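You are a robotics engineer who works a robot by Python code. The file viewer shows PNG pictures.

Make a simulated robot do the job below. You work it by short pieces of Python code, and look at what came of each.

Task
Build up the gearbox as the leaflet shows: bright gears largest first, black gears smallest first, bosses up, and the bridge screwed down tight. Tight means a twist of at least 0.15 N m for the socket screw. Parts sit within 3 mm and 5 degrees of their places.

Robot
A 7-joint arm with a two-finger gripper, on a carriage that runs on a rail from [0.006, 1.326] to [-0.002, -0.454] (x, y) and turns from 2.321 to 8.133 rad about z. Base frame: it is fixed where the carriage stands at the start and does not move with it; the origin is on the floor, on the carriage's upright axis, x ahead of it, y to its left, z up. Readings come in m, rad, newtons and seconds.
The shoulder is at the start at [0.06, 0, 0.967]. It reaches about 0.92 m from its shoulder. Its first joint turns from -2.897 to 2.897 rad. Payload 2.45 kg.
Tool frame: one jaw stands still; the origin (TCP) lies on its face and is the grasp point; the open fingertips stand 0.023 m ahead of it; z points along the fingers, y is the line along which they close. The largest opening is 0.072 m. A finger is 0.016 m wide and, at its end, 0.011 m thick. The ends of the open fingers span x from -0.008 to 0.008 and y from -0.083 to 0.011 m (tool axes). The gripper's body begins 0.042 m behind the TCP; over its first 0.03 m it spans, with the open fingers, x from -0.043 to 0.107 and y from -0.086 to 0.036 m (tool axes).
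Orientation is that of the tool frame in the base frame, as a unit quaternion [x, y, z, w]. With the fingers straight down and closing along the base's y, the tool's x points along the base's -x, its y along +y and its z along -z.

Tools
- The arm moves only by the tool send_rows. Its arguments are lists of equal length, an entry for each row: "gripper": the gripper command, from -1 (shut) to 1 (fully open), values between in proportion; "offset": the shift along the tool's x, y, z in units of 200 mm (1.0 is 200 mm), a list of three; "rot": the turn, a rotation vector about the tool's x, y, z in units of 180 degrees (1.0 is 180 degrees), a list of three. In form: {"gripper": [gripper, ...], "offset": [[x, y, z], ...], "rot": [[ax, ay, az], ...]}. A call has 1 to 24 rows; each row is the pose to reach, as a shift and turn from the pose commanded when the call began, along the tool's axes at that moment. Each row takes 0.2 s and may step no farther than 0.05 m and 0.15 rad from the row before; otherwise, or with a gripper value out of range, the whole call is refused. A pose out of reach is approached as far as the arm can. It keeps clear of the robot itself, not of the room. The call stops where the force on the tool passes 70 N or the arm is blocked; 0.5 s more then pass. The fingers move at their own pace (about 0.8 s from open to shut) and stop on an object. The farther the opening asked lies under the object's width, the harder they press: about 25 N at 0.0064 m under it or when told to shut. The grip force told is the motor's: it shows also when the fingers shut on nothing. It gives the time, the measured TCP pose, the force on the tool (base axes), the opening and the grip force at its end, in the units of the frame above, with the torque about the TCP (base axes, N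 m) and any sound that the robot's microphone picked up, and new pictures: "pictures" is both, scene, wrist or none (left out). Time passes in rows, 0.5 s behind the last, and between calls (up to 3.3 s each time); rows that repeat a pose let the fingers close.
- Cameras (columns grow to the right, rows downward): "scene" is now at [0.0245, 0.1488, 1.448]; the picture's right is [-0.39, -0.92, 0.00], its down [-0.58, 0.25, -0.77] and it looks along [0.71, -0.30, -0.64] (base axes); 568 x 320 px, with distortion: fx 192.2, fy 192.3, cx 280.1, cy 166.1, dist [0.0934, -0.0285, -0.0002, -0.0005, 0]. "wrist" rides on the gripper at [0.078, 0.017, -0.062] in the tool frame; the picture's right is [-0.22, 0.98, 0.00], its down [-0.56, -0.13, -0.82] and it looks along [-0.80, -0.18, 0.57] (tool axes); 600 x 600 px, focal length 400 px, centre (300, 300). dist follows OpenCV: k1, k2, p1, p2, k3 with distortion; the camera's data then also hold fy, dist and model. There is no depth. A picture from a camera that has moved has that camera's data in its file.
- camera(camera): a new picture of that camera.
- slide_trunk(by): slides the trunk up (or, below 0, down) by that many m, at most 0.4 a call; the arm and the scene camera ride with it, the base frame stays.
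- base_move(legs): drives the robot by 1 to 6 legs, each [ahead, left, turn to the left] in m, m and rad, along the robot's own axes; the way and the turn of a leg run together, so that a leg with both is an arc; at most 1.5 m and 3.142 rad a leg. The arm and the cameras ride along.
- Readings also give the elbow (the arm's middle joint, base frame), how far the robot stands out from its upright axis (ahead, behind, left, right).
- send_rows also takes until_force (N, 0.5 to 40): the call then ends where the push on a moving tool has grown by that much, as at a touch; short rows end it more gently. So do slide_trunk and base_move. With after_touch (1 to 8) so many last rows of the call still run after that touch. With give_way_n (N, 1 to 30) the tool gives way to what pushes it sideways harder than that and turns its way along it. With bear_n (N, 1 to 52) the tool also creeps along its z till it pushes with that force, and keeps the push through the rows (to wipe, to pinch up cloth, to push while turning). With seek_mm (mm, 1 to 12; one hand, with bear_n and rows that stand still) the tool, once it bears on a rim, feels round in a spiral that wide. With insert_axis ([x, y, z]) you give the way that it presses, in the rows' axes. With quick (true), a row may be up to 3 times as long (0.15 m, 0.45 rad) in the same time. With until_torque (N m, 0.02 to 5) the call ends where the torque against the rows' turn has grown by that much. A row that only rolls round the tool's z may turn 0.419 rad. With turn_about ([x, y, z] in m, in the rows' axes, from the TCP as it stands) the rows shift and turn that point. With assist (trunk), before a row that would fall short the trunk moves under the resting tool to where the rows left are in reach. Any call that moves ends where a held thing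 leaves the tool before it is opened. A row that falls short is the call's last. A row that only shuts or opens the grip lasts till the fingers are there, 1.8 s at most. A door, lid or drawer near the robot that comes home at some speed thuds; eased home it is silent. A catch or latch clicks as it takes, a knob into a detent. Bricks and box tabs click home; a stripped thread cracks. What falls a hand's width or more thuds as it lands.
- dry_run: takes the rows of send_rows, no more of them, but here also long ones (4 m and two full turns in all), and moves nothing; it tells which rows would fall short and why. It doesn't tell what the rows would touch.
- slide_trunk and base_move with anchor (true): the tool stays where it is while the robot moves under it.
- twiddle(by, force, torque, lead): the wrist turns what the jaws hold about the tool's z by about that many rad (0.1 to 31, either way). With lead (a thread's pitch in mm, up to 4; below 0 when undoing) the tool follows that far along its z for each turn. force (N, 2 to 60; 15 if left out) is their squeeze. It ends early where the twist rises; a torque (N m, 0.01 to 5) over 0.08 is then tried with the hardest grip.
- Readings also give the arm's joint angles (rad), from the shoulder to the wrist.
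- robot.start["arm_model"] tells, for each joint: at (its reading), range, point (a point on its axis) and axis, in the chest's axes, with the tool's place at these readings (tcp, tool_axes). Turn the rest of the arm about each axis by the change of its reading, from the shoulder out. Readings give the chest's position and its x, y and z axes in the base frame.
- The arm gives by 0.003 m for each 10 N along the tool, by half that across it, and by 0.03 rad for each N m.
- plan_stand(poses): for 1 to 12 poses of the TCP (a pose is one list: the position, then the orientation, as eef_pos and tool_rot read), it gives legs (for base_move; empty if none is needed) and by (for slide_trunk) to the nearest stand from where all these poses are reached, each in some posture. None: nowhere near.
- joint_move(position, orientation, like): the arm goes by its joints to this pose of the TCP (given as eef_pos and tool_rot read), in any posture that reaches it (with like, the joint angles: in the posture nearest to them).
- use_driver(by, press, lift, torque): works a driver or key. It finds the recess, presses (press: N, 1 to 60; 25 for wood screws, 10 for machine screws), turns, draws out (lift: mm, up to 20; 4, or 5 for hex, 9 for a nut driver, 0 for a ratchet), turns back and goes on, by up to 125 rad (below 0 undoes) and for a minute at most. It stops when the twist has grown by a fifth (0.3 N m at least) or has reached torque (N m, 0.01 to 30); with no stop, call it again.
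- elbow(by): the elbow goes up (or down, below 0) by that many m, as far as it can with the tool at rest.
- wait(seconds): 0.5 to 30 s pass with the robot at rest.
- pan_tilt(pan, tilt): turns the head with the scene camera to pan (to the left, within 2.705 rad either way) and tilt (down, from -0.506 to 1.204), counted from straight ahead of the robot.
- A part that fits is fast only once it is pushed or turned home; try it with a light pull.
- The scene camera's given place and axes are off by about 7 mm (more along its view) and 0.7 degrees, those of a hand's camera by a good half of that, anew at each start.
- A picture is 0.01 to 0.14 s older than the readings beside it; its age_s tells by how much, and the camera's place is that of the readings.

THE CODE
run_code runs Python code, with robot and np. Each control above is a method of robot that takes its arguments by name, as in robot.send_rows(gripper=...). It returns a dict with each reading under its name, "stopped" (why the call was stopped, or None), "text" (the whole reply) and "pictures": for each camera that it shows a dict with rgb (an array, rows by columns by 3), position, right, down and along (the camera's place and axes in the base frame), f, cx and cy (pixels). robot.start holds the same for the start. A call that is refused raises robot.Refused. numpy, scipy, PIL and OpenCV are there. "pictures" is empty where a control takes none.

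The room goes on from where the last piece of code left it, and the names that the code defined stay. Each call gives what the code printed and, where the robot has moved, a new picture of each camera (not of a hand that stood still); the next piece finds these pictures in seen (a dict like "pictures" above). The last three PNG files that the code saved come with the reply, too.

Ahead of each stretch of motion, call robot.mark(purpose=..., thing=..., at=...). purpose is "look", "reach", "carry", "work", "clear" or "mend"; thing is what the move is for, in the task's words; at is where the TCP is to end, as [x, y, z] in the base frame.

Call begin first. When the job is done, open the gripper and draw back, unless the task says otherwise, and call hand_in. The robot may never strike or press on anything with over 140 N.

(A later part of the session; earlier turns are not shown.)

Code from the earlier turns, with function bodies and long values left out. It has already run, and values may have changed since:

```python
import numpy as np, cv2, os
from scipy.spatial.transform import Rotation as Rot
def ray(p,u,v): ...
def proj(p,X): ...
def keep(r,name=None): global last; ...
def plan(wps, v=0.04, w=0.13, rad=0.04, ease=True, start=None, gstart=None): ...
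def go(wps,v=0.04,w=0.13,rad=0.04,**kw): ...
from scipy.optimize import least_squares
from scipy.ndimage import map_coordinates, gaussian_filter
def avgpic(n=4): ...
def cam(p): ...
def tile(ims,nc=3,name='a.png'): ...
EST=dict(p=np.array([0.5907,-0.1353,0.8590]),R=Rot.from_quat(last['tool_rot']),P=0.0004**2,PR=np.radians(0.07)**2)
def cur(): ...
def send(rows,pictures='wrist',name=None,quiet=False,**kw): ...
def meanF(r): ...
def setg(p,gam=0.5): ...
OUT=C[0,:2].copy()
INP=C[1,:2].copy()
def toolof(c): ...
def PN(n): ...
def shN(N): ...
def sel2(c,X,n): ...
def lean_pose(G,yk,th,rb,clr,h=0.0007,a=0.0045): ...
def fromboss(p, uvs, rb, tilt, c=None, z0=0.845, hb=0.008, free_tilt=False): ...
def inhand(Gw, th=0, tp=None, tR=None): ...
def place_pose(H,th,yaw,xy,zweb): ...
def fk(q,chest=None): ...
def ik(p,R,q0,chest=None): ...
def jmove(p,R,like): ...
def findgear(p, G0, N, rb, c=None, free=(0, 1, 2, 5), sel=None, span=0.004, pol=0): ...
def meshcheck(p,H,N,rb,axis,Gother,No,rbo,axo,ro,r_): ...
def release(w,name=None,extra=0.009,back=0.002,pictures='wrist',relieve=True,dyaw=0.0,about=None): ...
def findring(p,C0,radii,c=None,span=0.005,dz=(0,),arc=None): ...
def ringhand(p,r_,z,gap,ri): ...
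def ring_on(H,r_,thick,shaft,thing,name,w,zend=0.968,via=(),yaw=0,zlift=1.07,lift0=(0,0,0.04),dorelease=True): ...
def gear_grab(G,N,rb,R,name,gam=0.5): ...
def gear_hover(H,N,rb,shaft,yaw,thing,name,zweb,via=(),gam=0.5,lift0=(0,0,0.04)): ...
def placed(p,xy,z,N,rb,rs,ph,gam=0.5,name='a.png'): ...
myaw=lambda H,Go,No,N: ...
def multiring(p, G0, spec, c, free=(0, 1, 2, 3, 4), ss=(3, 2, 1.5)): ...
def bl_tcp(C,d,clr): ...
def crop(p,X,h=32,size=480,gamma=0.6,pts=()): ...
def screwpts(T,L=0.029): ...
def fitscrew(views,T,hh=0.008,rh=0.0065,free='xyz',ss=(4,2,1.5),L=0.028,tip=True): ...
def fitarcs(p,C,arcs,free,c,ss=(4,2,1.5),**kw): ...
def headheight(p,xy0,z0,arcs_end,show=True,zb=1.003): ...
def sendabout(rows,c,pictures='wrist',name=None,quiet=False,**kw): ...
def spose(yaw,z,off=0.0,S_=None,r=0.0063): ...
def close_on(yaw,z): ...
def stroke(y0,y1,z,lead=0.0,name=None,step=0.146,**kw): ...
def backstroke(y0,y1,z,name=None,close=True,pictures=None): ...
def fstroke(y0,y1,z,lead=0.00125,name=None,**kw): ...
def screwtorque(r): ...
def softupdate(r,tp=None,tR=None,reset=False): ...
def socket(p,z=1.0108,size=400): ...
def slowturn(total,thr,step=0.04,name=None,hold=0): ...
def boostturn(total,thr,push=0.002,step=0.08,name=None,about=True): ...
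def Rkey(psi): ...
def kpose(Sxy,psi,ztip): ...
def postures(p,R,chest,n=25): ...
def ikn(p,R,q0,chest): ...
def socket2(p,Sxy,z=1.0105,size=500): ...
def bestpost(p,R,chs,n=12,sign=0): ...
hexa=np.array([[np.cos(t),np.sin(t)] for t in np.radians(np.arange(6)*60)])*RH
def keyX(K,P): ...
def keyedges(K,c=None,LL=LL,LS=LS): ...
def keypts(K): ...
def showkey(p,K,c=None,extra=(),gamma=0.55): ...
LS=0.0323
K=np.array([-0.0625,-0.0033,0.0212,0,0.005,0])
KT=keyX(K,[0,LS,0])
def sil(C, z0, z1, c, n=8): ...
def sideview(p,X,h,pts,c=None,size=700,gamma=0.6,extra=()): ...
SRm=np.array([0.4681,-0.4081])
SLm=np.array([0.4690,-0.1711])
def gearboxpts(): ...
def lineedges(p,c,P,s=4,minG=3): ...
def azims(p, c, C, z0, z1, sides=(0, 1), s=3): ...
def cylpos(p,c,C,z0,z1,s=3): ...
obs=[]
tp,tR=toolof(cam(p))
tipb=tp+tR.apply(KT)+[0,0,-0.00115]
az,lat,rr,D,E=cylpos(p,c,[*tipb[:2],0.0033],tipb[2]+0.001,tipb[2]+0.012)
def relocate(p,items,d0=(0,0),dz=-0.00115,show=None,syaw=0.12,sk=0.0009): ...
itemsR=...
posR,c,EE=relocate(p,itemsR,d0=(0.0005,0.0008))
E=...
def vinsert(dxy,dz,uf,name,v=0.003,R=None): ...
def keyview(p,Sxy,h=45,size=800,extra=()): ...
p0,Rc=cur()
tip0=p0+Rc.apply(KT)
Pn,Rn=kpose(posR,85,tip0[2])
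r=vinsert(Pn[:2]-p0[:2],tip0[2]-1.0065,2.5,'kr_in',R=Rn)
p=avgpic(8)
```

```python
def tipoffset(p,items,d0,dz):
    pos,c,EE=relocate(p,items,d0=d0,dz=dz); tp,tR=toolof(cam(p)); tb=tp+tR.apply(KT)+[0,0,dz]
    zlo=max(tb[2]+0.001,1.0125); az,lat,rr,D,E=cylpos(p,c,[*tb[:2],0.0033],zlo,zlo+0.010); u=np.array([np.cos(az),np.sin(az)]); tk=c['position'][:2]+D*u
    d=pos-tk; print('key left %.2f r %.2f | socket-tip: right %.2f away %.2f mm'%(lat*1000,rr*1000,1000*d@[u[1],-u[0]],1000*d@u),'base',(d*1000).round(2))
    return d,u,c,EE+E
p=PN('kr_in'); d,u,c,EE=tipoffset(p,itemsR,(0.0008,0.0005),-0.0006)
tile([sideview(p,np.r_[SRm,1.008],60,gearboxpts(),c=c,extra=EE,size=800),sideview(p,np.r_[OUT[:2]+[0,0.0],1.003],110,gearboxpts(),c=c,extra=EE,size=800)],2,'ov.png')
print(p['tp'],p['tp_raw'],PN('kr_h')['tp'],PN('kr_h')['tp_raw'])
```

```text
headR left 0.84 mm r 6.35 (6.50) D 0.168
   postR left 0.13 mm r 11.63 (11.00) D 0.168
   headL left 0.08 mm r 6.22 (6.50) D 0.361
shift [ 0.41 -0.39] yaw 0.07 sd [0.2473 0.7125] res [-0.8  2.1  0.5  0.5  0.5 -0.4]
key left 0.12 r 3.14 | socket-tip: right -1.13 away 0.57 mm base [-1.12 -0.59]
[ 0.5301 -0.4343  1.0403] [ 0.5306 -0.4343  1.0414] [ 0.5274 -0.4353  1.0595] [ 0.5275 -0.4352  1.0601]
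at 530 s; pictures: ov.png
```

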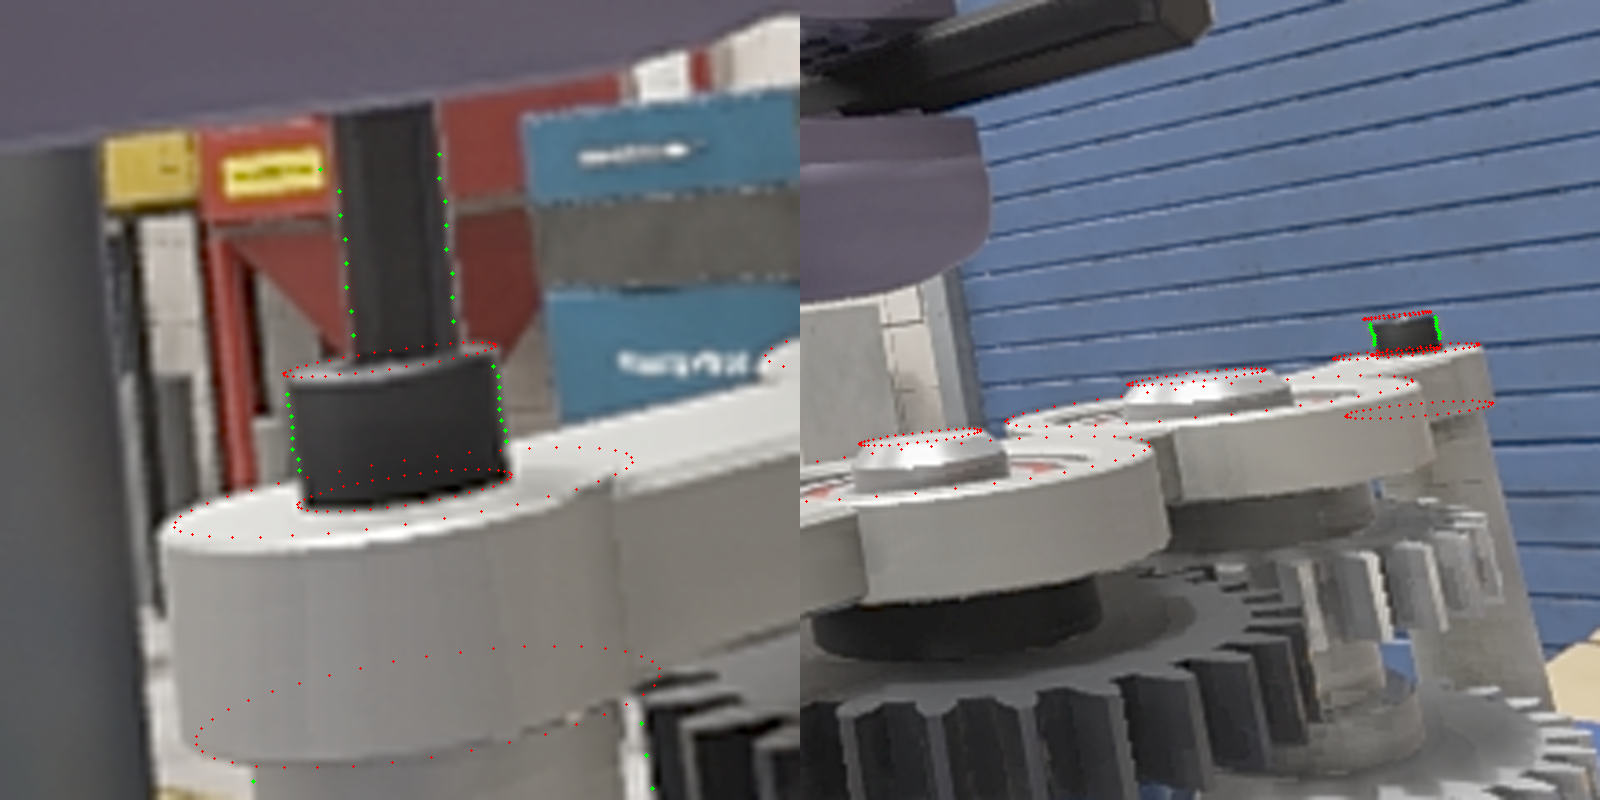

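```python
def slide(dxy,name,f=2,n=3,hold=4,dpsi=0):
    p0,Rc=cur(); tip=p0+Rc.apply(KT); rows=[]
    for k in range(1,n+1):
        Rn=Rot.from_euler('z',dpsi*k/n,degrees=True)*Rc; rows.append((tip+np.r_[np.array(dxy)*k/n,0]-Rn.apply(KT),Rn,-1))
    return send(rows+[rows[-1]]*hold,name=name,bear_n=f,insert_axis=[0,1,0])
rt=np.array([u[1],-u[0]])
try:
    r=slide(-0.0010*rt+0.0006*u,'kr_in2'); print(r['text'][-300:]); p=avgpic(8)
    print('tip',EST['true']+EST['R'].apply(KT))
    d,u,c,EE=tipoffset(p,[itemsR[0],itemsR[2]],(0.0004,0.0),-0.0004)
    tile([keyview(p,posR,size=700)]+showkey(p,K)[1:],2,'ov.png')
except robot.Refused as e: print('refused',e)
```

```text
t 531.7 pos [ 0.5292 -0.4335  1.0394] est [ 0.5292 -0.4344  1.0389] rpy [-90.08  -0.08 174.89] F [-0.5, -1.2, 0.6] T [0.05, -0.01, -0.01] gap 0.0073 gf 24.7 stop None
   | mean force: [0.9, -0.18, 1.83]
 of: [2.094, -6.283]
trunk travel left (down, up): [-0.452, 0.138]
robot x, y, heading: [-0.0012, -0.3393, 0.003]
stands out: [0.632, 0.228, 1.877, 0.337]
chest position: [-0.0016, -0.3404, 0.9696]
chest axes: [[1.0, 0.0029, 0.0], [-0.0029, 1.0, 0.0], [0.0, 0.0, 1.0]]
head pan, tilt: [-0.401, 0.688]
tip [ 0.4688 -0.4076  1.0103]
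   headR left -0.34 mm r 6.28 (6.50) D 0.167
   headL left -0.53 mm r 6.13 (6.50) D 0.360
shift [0.44 0.2 ] yaw 0.05 sd [0.2501 0.7142] res [0.  0.2 0.4 0.5 0.2]
key left 0.17 r 3.14 | socket-tip: right -0.04 away 0.08 mm base [-0.09  0.01]
at 532 s; pictures: scene, wrist, ov.png
```

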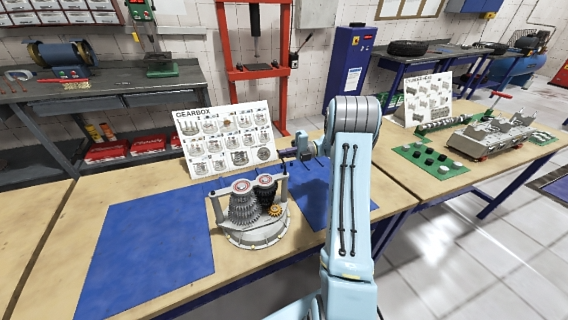

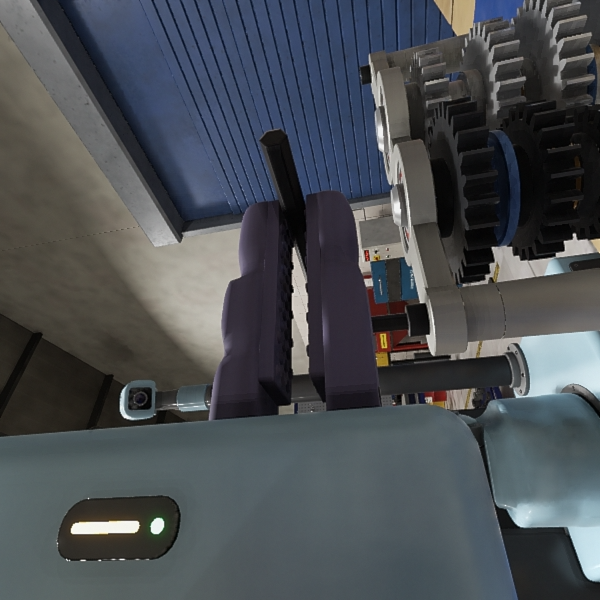

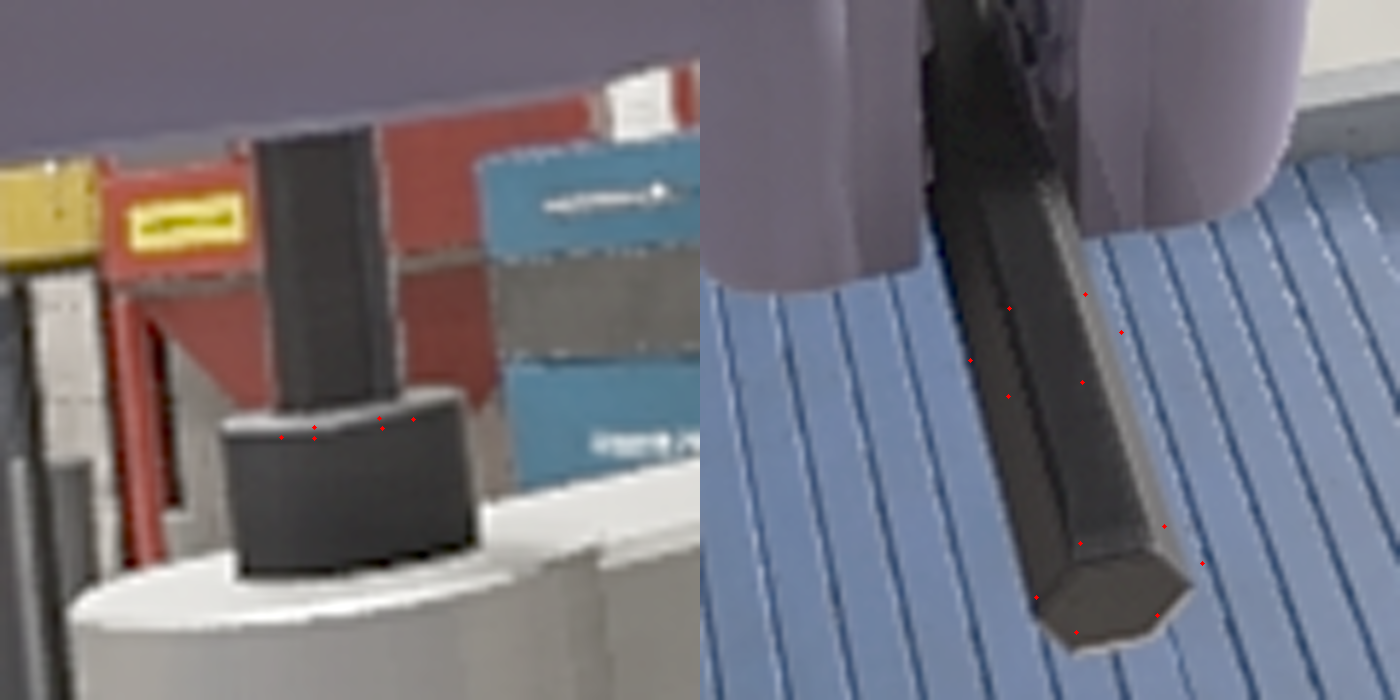

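```python
def rock(angles,name,f=3,hold=2,dxy=(0,0),**kw):
    p0,Rc=cur(); tip=p0+Rc.apply(KT); rows=[]
    for k,a_ in enumerate(angles):
        Rn=Rot.from_euler('z',a_,degrees=True)*Rc; rows.append((tip+np.r_[np.array(dxy)*min(1,(k+1)/2),0]-Rn.apply(KT),Rn,-1))
    r=send(rows+[rows[-1]]*hold,name=name,bear_n=f,insert_axis=[0,1,0],**kw)
    t_=EST['true']+EST['R'].apply(KT); print('tip',t_,'psi %.1f'%np.degrees(np.arctan2(*EST['R'].apply([0,0,1])[1::-1])),'twist %.3f'%keytorque(r)); return r
def keytorque(r):
    R=Rot.from_quat(r['tool_rot']); return (np.array(r['torque'])-np.cross(R.apply(KT),meanF(r)))[2]
r=rock([1.2,2.4,3.6,4.8,4.8,3.2,1.6,0,-1.6,-3.2,-4.8],'kr_in3'); p=avgpic(8)
tile([keyview(p,posR,size=700)]+showkey(p,K)[1:],2,'ov.png')
```

```text
t 534.5 pos [ 0.5276 -0.438   1.0351] est [ 0.5274 -0.4387  1.0346] rpy [-90.42   0.13 170.26] F [1.9, -0.9, 3.4] T [0.04, 0.05, -0.01] gap 0.0073 gf 25.1 stop None
   | mean force: [2.34, -1.19, 2.65]
tip [ 0.4698 -0.4071  1.0059] psi 80.3 twist -0.005
at 535 s; pictures: scene, wrist, ov.png
```

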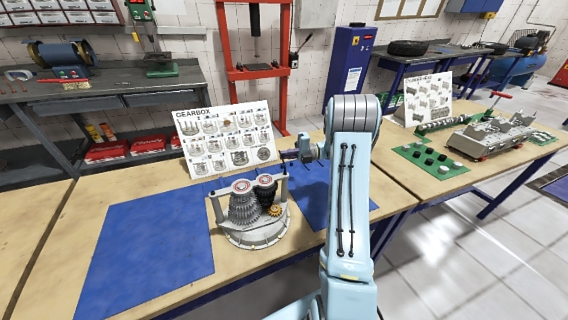

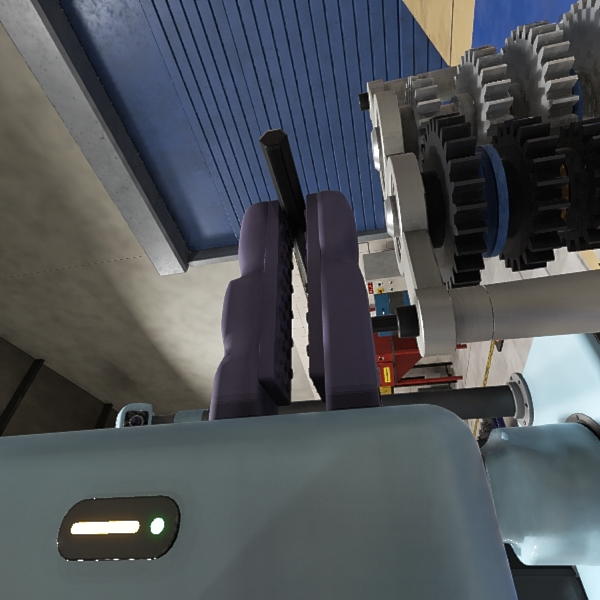

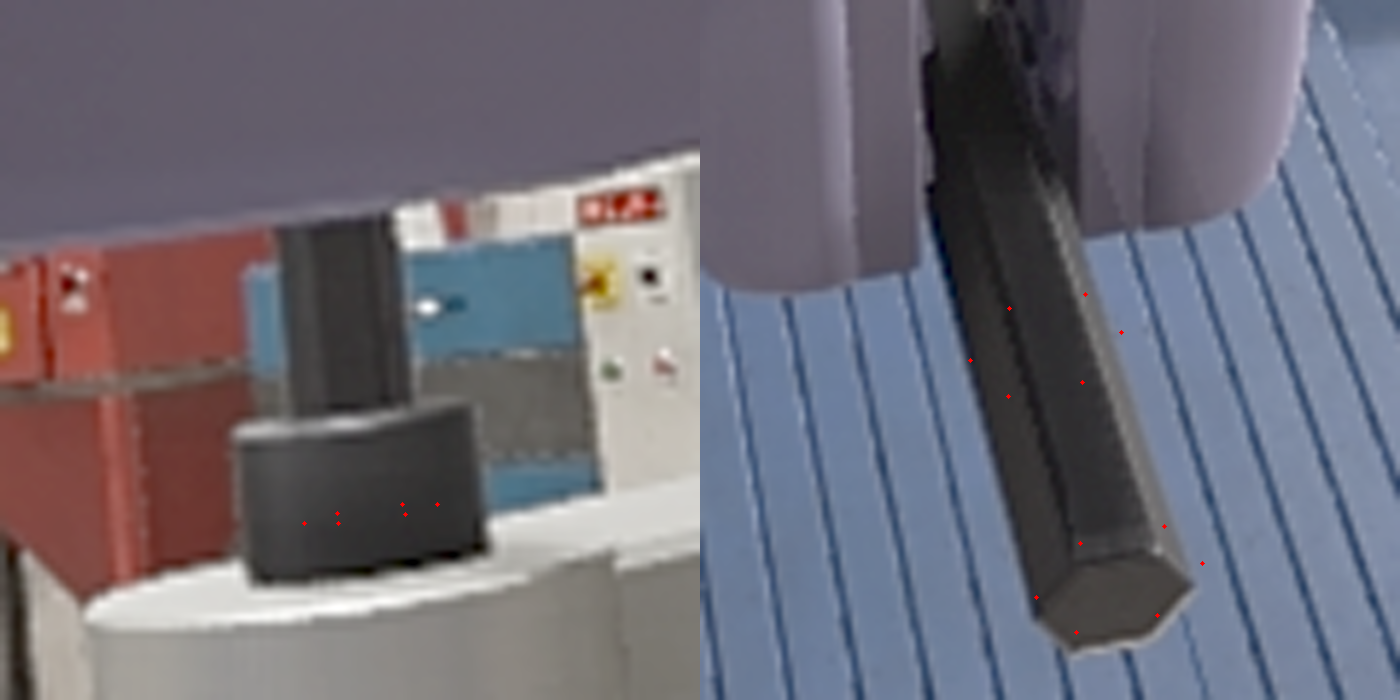

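```python
def keyturn(deg,name,uf=5,step=1.0,hold=3,dxy=(0,0)):
    p0,Rc=cur(); tip=p0+Rc.apply(KT); rows=[]; n=int(round(deg/step))
    for k in range(1,n+1):
        Rn=Rot.from_euler('z',-deg*k/n,degrees=True)*Rc; rows.append((tip+np.r_[np.array(dxy)*min(1,k/3),0]-Rn.apply(KT),Rn,-1))
    r=send(rows+[rows[-1]]*hold,name=name,until_force=uf)
    Rm=Rot.from_quat(r['tool_rot'])
    print('tip',EST['true']+EST['R'].apply(KT),'psi %.1f'%np.degrees(np.arctan2(*Rm.apply([0,0,1])[1::-1])),'F tool',Rm.inv().apply(meanF(r)).round(2),'twist %.3f'%keytorque(r),r['joint angles']); return r
r=keyturn(9,'kr_t1',dxy=(0.0006,-0.0002)); p=avgpic(6)
tile([keyview(p,posR,size=700)]+showkey(p,K)[1:],2,'ov.png')
```

```text
t 536.9 pos [ 0.5233 -0.4459  1.0355] est [ 0.5232 -0.4456  1.0353] rpy [-90.25   0.04 162.85] F [0.5, 0.6, 1.2] T [0.02, -0.01, 0.0] gap 0.0073 gf 24.4 stop stopped in row 9: the force on the tool changed by as much as was asked; the commanded pose now lies on the row's line, as far along as the tool got
   | stopped in row 9: the force on the tool changed by as much as was asked; the commanded pose now lies on the row's line, as far along as the tool got
tip [ 0.4698 -0.4068  1.0065] psi 72.8 F tool [ 0.3  -1.47  0.73] twist 0.051 [0.447, 0.648, -0.211, 1.866, 0.506, 2.363, 1.279]
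at 537 s; pictures: scene, wrist, ov.png
```

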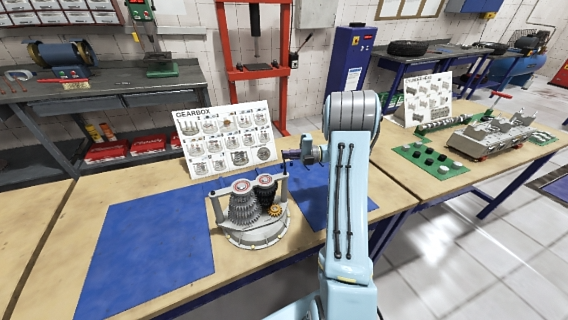

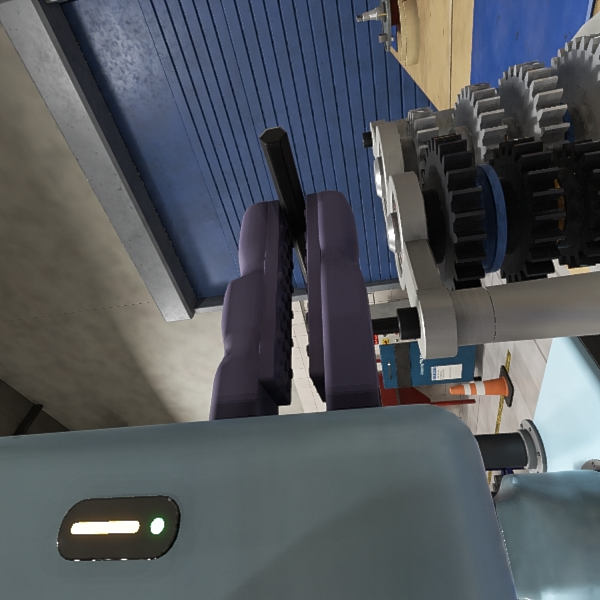

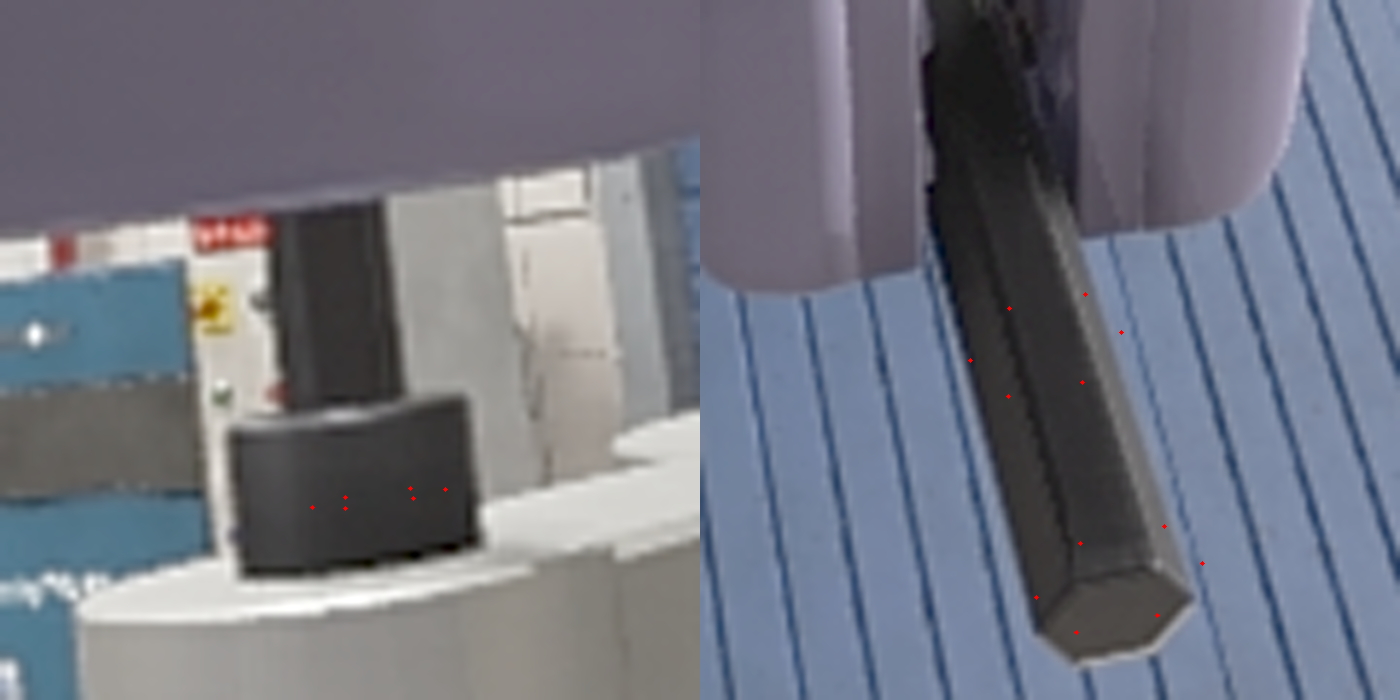

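```python
def keyload(deg,name,hold=4):
    p0,Rc=cur(); tip=p0+Rc.apply(KT); rows=[]
    for k in range(1,4):
        Rn=Rot.from_euler('z',-deg*k/3,degrees=True)*Rc; rows.append((tip-Rn.apply(KT),Rn,-1))
    r=send(rows+[rows[-1]]*hold,name=name); Rm=Rot.from_quat(r['tool_rot'])
    print('psi %.1f'%np.degrees(np.arctan2(*Rm.apply([0,0,1])[1::-1])),'F tool',Rm.inv().apply(meanF(r)).round(2),'now',Rm.inv().apply(r['contact_force']).round(2),'Tz',r['torque'][2],'twist %.3f'%keytorque(r)); return r
r=keyload(1.5,'kr_t2'); p=avgpic(6)
tile([keyview(p,posR,size=700)]+showkey(p,K)[1:],2,'ov.png')
```

```text
t 538.3 pos [ 0.5224 -0.4459  1.0359] est [ 0.5225 -0.4469  1.0353] rpy [-90.16  -0.03 160.94] F [-2.8, 2.3, 1.4] T [0.04, 0.05, 0.13] gap 0.0073 gf 24.9 stop None
   | mean force: [-2.36, 2.36, 1.4]
psi 70.9 F tool [-3.   -1.66  1.46] now [-3.4  -1.39  1.26] Tz 0.13 twist 0.157
at 538 s; pictures: scene, wrist, ov.png
```

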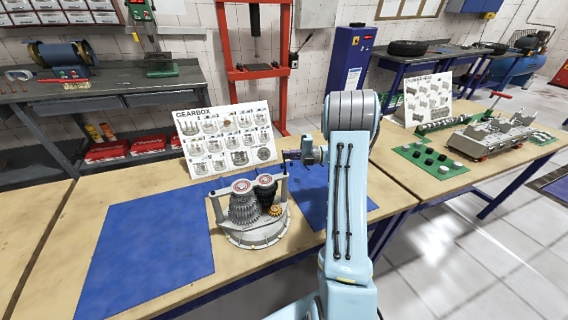

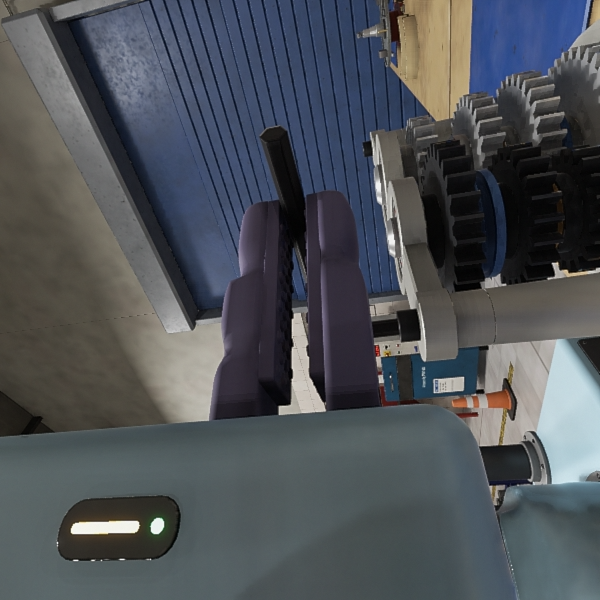

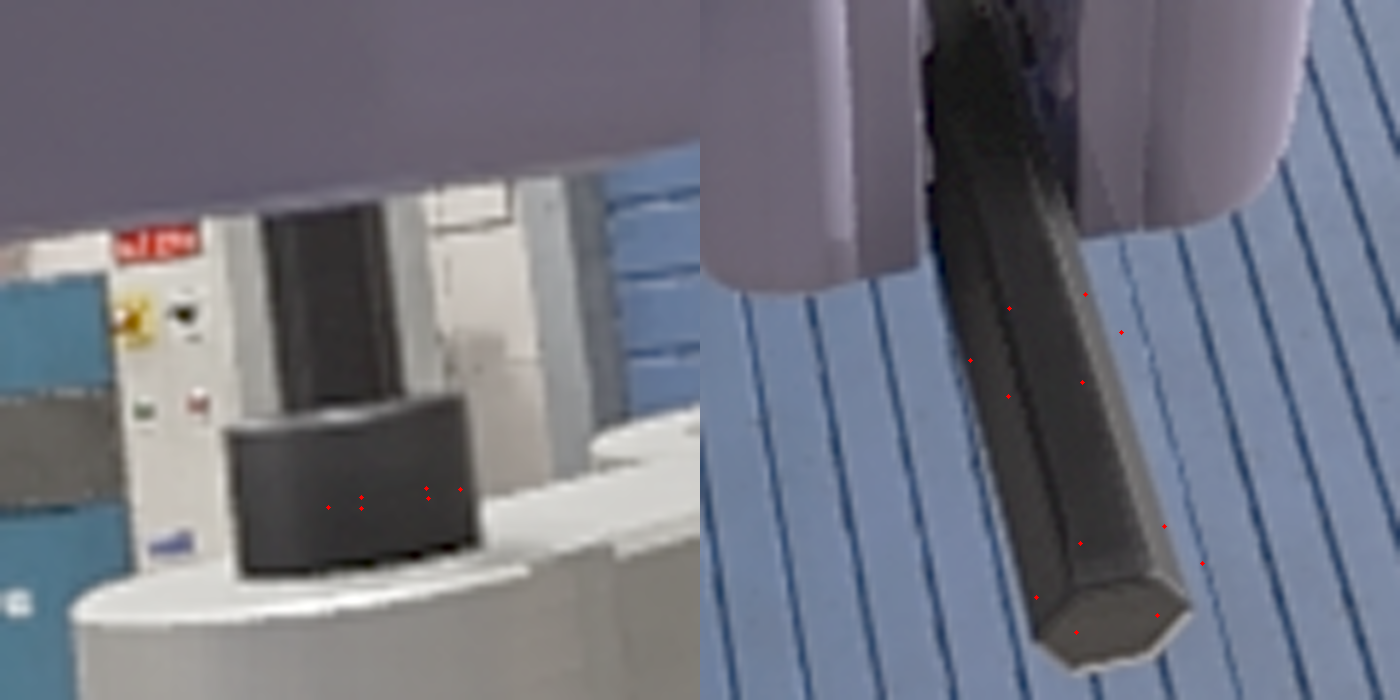

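```python
def keypull(dz,dx=0.0,deg=0.0,name=None,hold=4,n=3,dy=0.0):
    p0,Rc=cur(); rows=[]; g0=p0+Rc.apply([0,0,0.0212])
    for k in range(1,n+1):
        Rn=Rot.from_euler('z',-deg*k/n,degrees=True)*Rc; rows.append((g0+Rc.apply([dx,dy,-dz])*k/n-Rn.apply([0,0,0.0212]),Rn,-1))
    r=send(rows+[rows[-1]]*hold,name=name); Rm=Rot.from_quat(r['tool_rot'])
    print('psi %.1f'%np.degrees(np.arctan2(*Rm.apply([0,0,1])[1::-1])),'F tool',Rm.inv().apply(meanF(r)).round(2),'now',Rm.inv().apply(r['contact_force']).round(2),'Tz',r['torque'][2],'twist %.3f'%keytorque(r)); return r
r=keypull(0.002,dx=-0.0008,deg=0.6,name='kr_t3'); p=avgpic(6)
tile([keyview(p,posR,size=700)]+showkey(p,K)[1:],2,'ov.png')
```

```text
t 539.8 pos [ 0.522  -0.4471  1.0354] est [ 0.521  -0.4483  1.035 ] rpy [-90.15  -0.11 160.38] F [0.9, 3.5, 3.7] T [0.07, 0.09, -0.04] gap 0.0073 gf 25.1 stop None
   | mean force: [1.7, 3.5, 3.39]
psi 70.4 F tool [ 0.42 -3.65  3.88] now [-0.33 -3.69  3.61] Tz -0.04 twist 0.211
at 540 s; pictures: scene, wrist, ov.png
```

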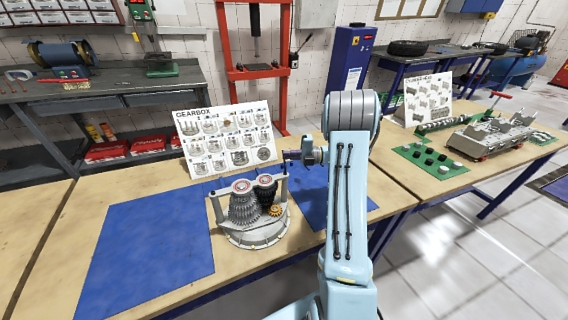

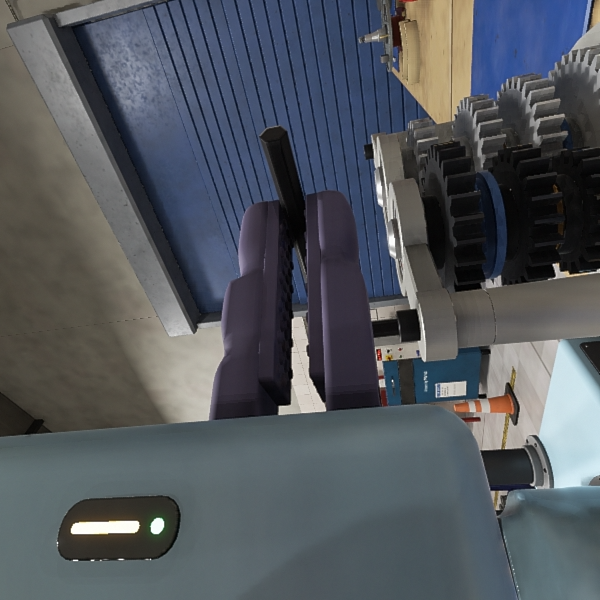

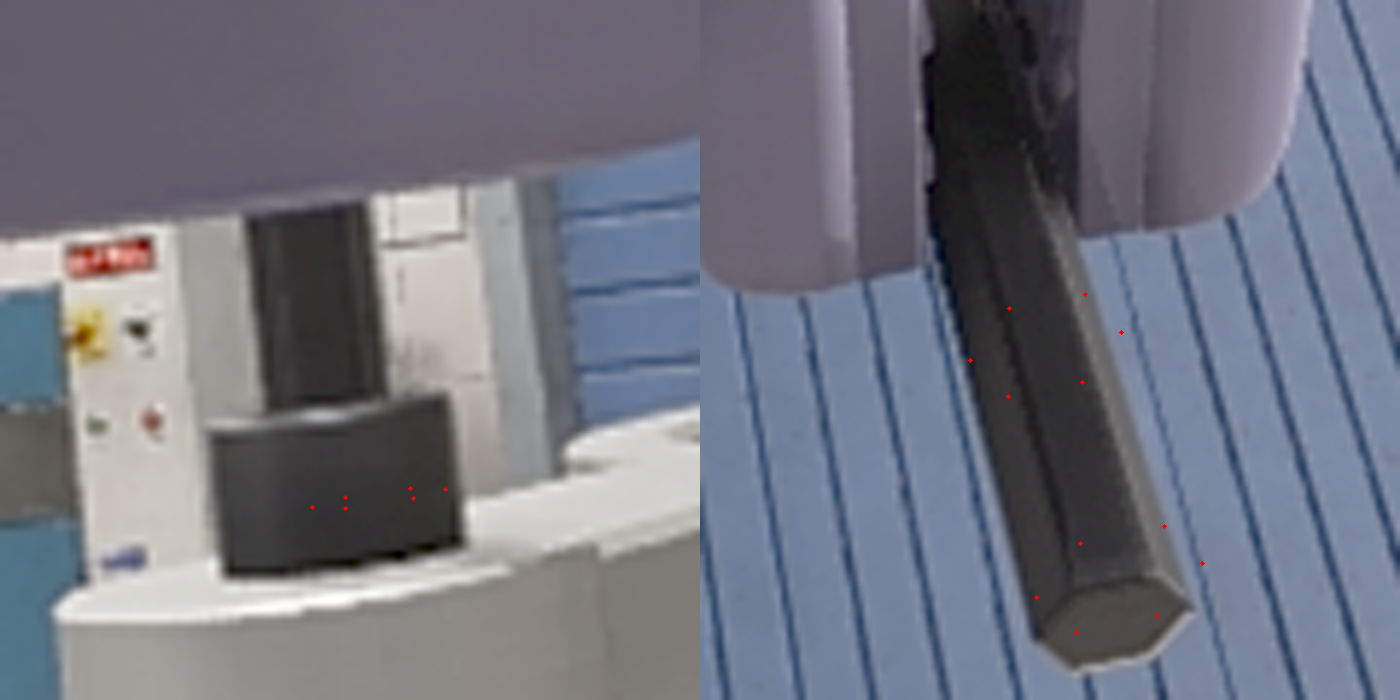

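```python
r=keypull(0.0012,deg=0.45,name='kr_t4',n=2,dy=-0.0002); p=avgpic(6)
tile([keyview(p,posR,size=700)]+showkey(p,K)[1:],2,'ov.png')
```

```text
t 541.1 pos [ 0.5218 -0.4467  1.0358] est [ 0.5206 -0.449   1.0351] rpy [-90.35   0.1  159.64] F [1.8, 3.4, 1.3] T [0.01, 0.03, -0.12] gap 0.0073 gf 25.0 stop None
   | mean force: [1.97, 3.5, 2.9]
psi 69.6 F tool [ 0.63 -3.14  3.99] now [ 0.51 -1.28  3.82] Tz -0.12 twist 0.141
at 541 s; pictures: scene, wrist, ov.png
```

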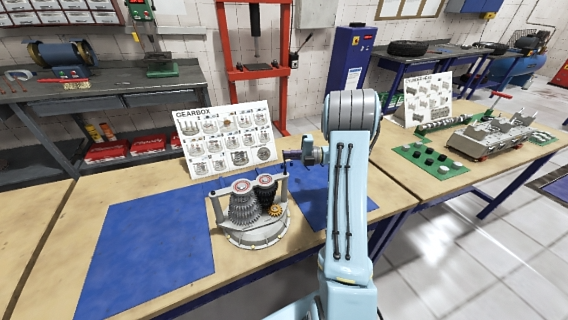

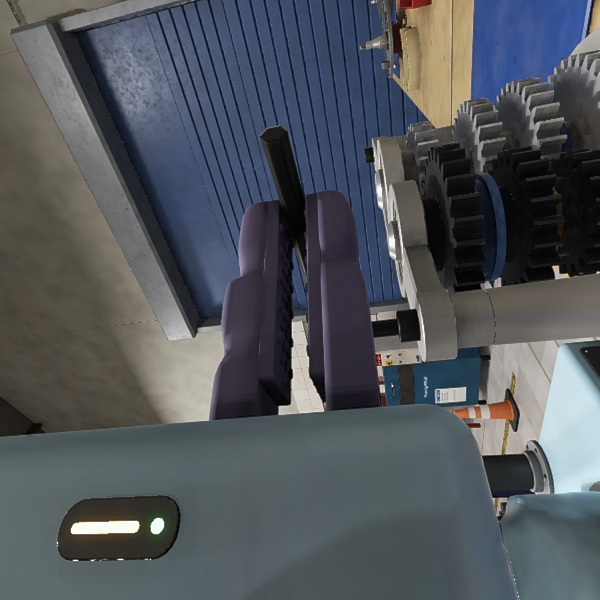

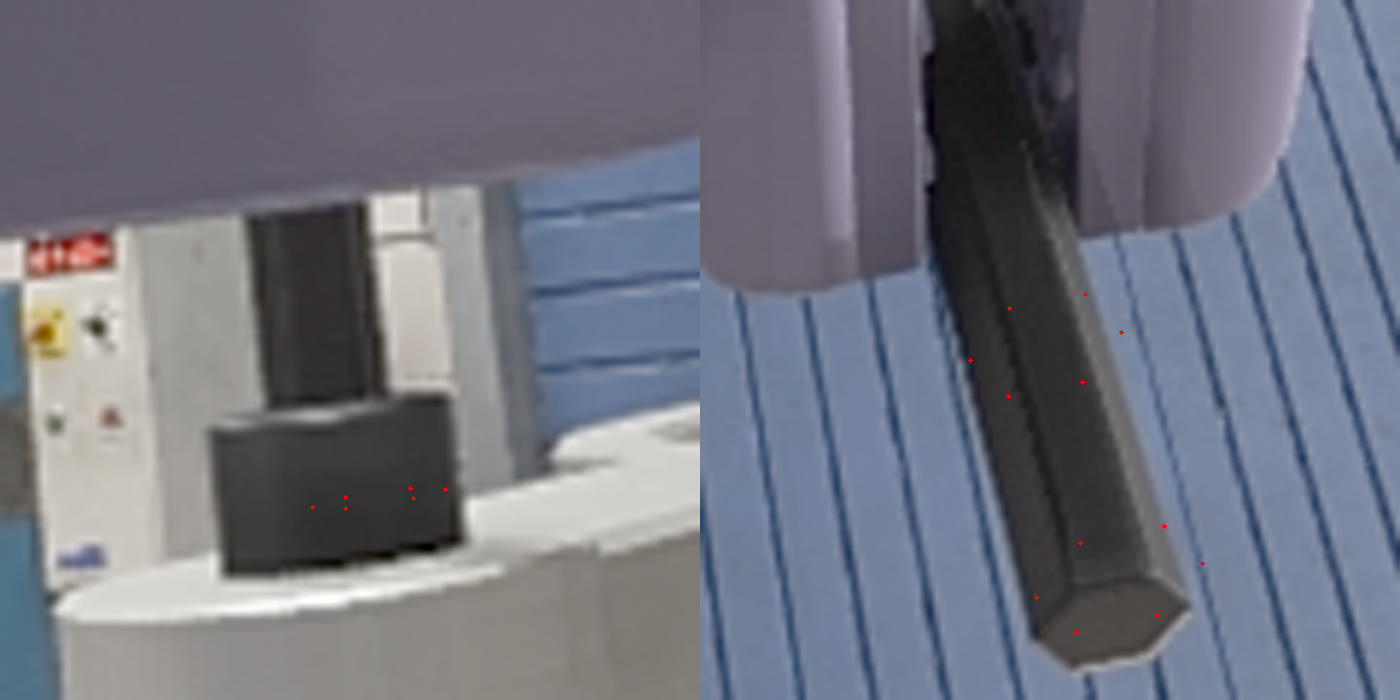

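```python
KT=np.array([-0.0625,0.029,0.0188])
def keyarc(A,deg,name,step=1.4,hold=3,dt=(0,0,0),uf=None):
    p0,Rc=cur(); A=np.r_[A,p0[2]]; n=int(np.ceil(abs(deg)/step)); rows=[]
    for k in range(1,n+1):
        D=Rot.from_euler('z',-deg*k/n,degrees=True); rows.append((A+D.apply(p0-A+Rc.apply(dt)*k/n)-[0,0,0.00125*deg*k/n/360],D*Rc,-1))
    r=send(rows+[rows[-1]]*hold,name=name,**({'until_force':uf} if uf else {})); Rm=Rot.from_quat(r['tool_rot'])
    print('psi %.1f'%np.degrees(np.arctan2(*Rm.apply([0,0,1])[1::-1])),'F tool',Rm.inv().apply(meanF(r)).round(2),'now',Rm.inv().apply(r['contact_force']).round(2),'Tz',r['torque'][2],'twist %.3f'%keytorque(r),'axis',(np.array(r['eef_pos'])+Rm.apply(KT)).round(4),r['joint angles']); return r
r=keyarc([0.4696,-0.4074],14,'kr_t5'); p=avgpic(6)
tile([keyview(p,posR,size=700)]+showkey(p,K)[1:],2,'ov.png')
```

```text
t 543.8 pos [ 0.5103 -0.459   1.0367] est [ 0.5091 -0.4602  1.0352] rpy [-90.36   0.06 145.79] F [3.9, 2.2, 4.5] T [0.05, 0.03, -0.07] gap 0.0073 gf 25.3 stop None
   | mean force: [4.87, 3.32, 4.24]
psi 55.8 F tool [ 2.17 -4.47  5.51] now [ 1.99 -4.47  4.04] Tz -0.07 twist 0.314 axis [ 0.4693 -0.4082  1.0078] [0.372, 0.579, -0.374, 2.065, 0.789, 2.255, 1.283]
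at 544 s; pictures: scene, wrist, ov.png
```

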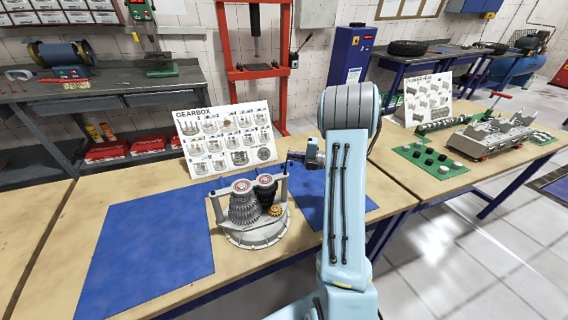

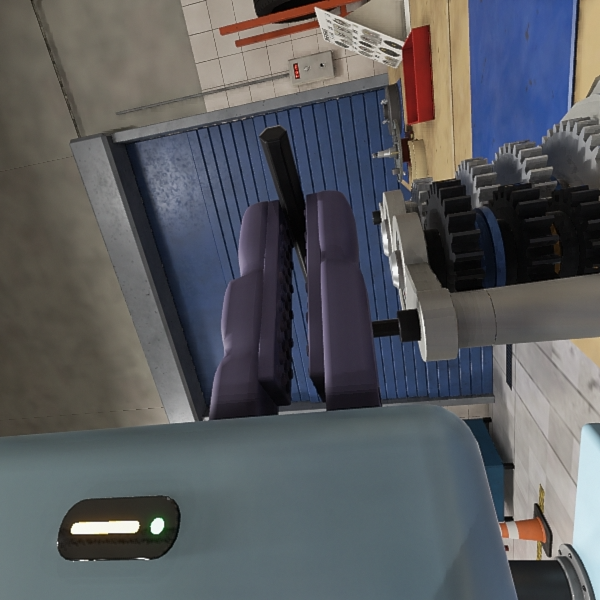

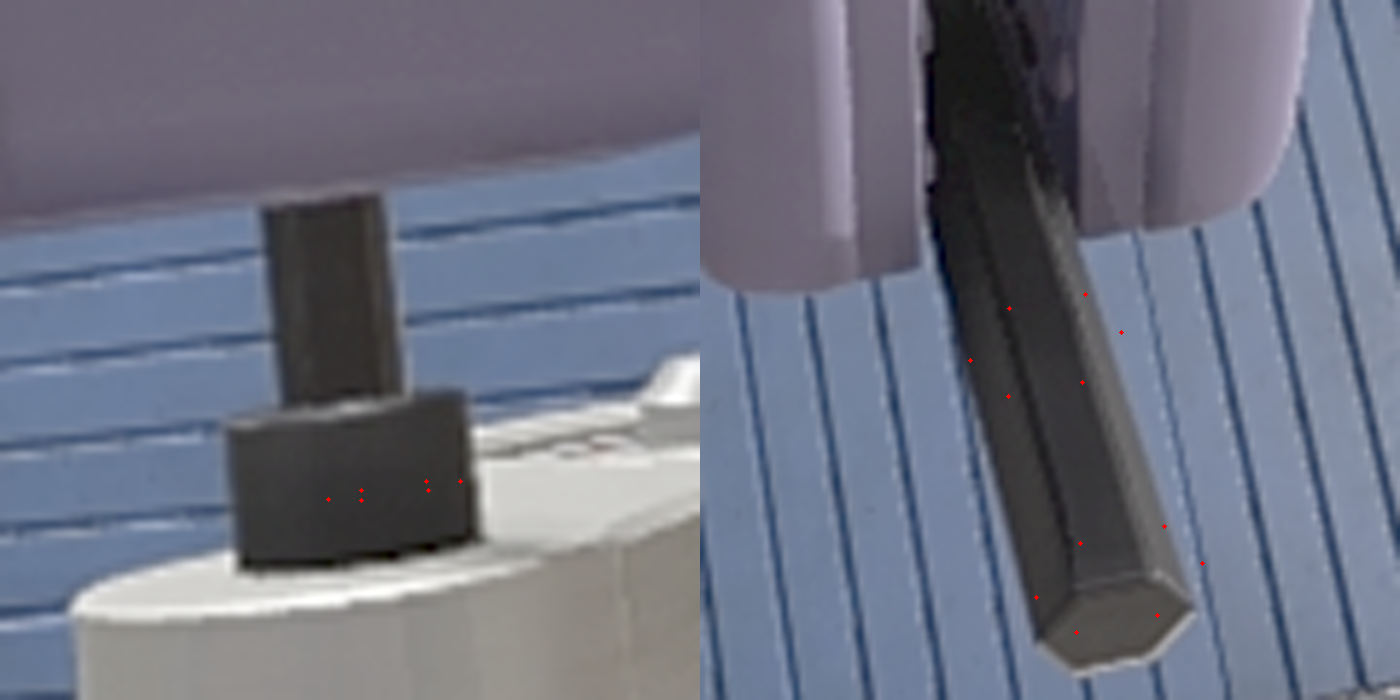

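```python
def readtwist(n=2):
    out=[]
    for i in range(n):
        r=keep(robot.wait(seconds=0.5)); Rm=Rot.from_quat(r['tool_rot']); out.append(keytorque(r))
        print('F tool',Rm.inv().apply(meanF(r)).round(2),'Tz',r['torque'][2],'twist %.3f'%out[-1])
    return np.mean(out)
readtwist()
```

```text
F tool [ 1.88 -3.81  4.99] Tz -0.09 twist 0.256
F tool [ 2.08 -3.86  5.45] Tz -0.09 twist 0.288
at 545 s; pictures: scene, wrist
```

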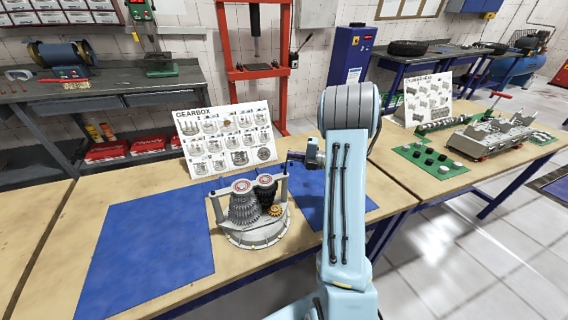

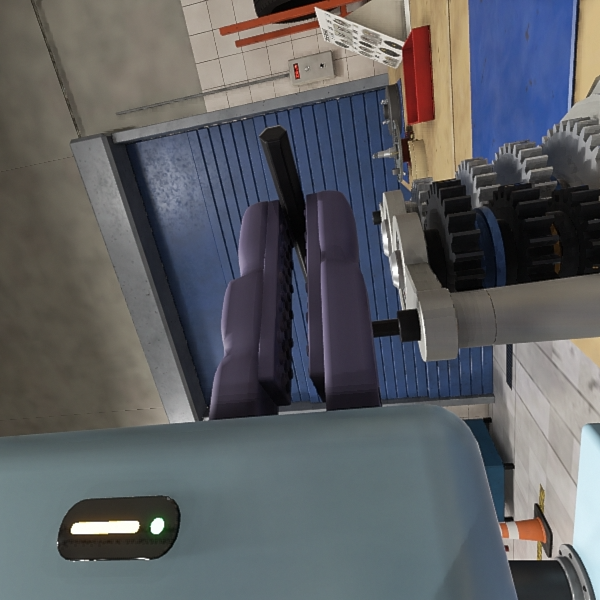

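```python
p0,Rc=cur()
r=keypull(-0.0026,dx=0.0006,deg=-1.2,dy=-0.0010,name='kr_un',n=2,hold=2)
if np.linalg.norm(meanF(r)[:2])<2.5:
    p0,Rc=cur(); robot.mark(purpose='carry',thing='hex key',at=[0.403,-0.165,1.036])
    r=go([(p0+[0,0,0.012],Rc)],v=0.004,until_force=6,name='kr_out'); p=avgpic(6)
    tile([keyview(p,posR,size=700)]+showkey(p,K)[1:],2,'ov.png')
```

```text
t 545.7 pos [ 0.5096 -0.4584  1.0355] est [ 0.5109 -0.4588  1.0359] rpy [-90.08  -0.02 146.8 ] F [0.3, 2.0, 0.0] T [0.02, 0.0, -0.05] gap 0.0073 gf 24.8 stop None
   | mean force: [0.69, 2.06, -0.68]
psi 56.8 F tool [-0.55  0.41  2.1 ] now [-0.84  0.    1.84] Tz -0.05 twist 0.071
t 547.1 pos [ 0.5095 -0.4595  1.0414] est [ 0.5097 -0.4597  1.0412] rpy [-89.94   0.36 146.97] F [-0.3, -0.2, -0.1] T [-0.05, 0.0, 0.0] gap 0.0073 gf 24.8 stop stopped in row 4: the force on the tool changed by as much as was asked; the commanded pose now lies on the row's line, as far along as the tool got
   | stopped in row 4: the force on the tool changed by as much as was asked; the commanded pose now lies on the row's line, as far along as the tool got
at 547 s; pictures: scene, wrist, ov.png
```

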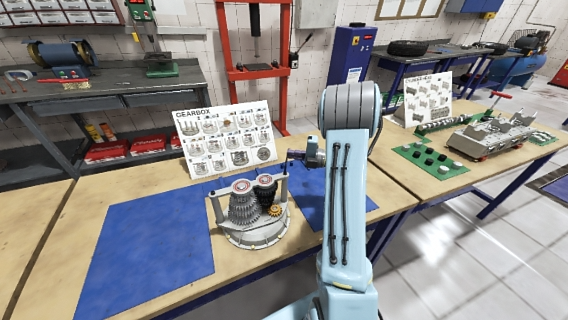

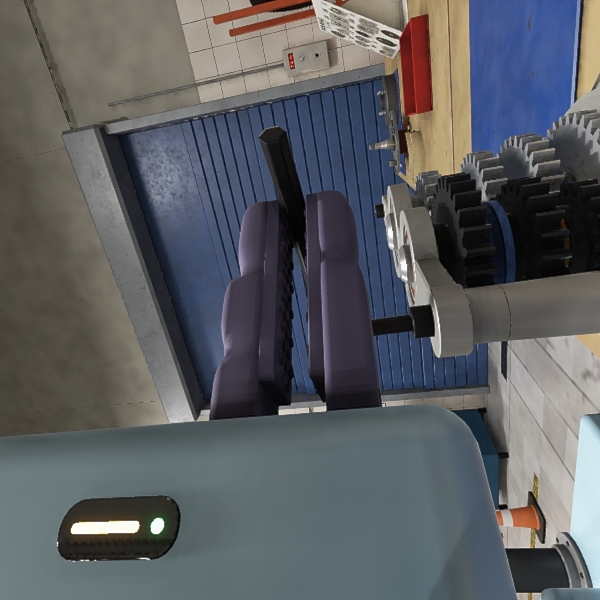

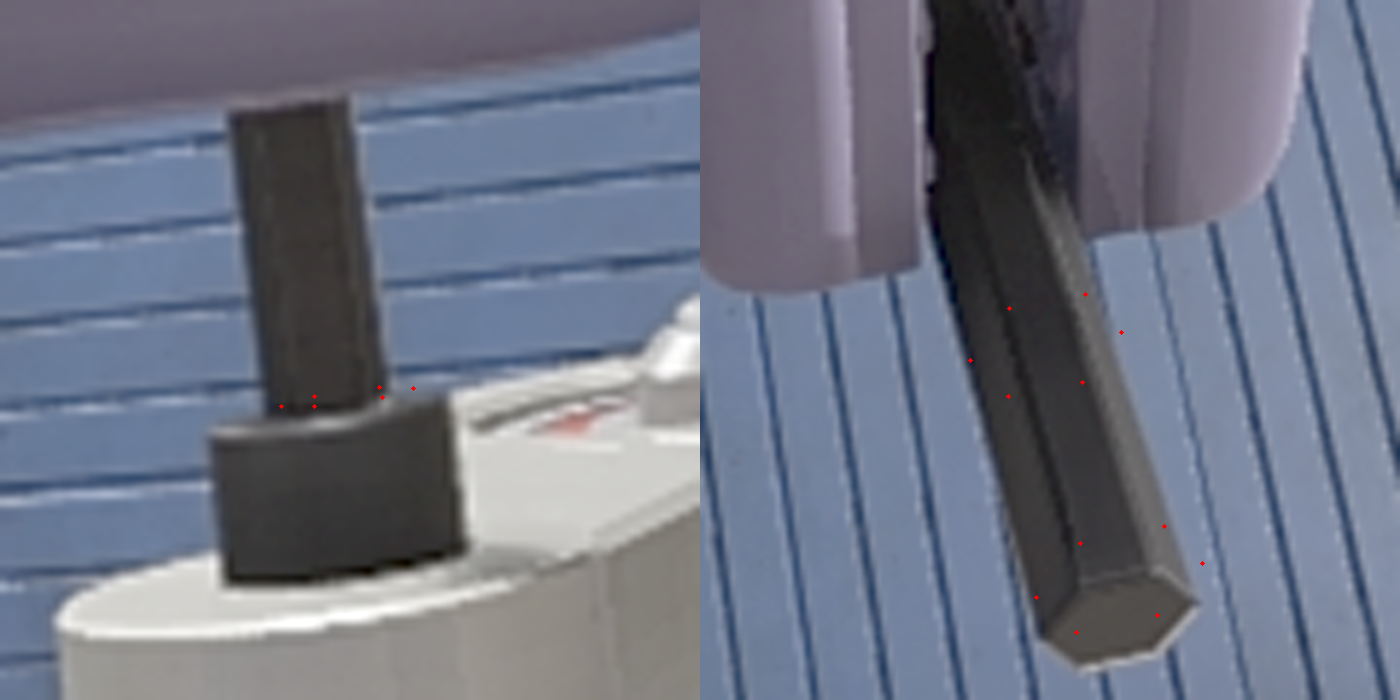

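```python
p0,Rc=cur()
r=go([(p0+[0,0,0.014],Rc)],v=0.005,until_force=5,name='kr_out2'); p=avgpic(8)
tile(showkey(p,K),2,'ov.png')
def Rkey2(psi,phi): return Rkey(psi)*Rot.from_euler('x',-phi,degrees=True)
print(Rkey2(0,50).apply([0,0,1]))
```

```text
t 548.4 pos [ 0.5104 -0.4595  1.055 ] est [ 0.5101 -0.4595  1.055 ] rpy [-89.94   0.36 146.97] F [1.5, -0.5, 0.3] T [-0.01, 0.0, -0.01] gap 0.0073 gf 25.0 stop None
[ 0.6428  0.     -0.766 ]
at 548 s; pictures: scene, wrist, ov.png
```

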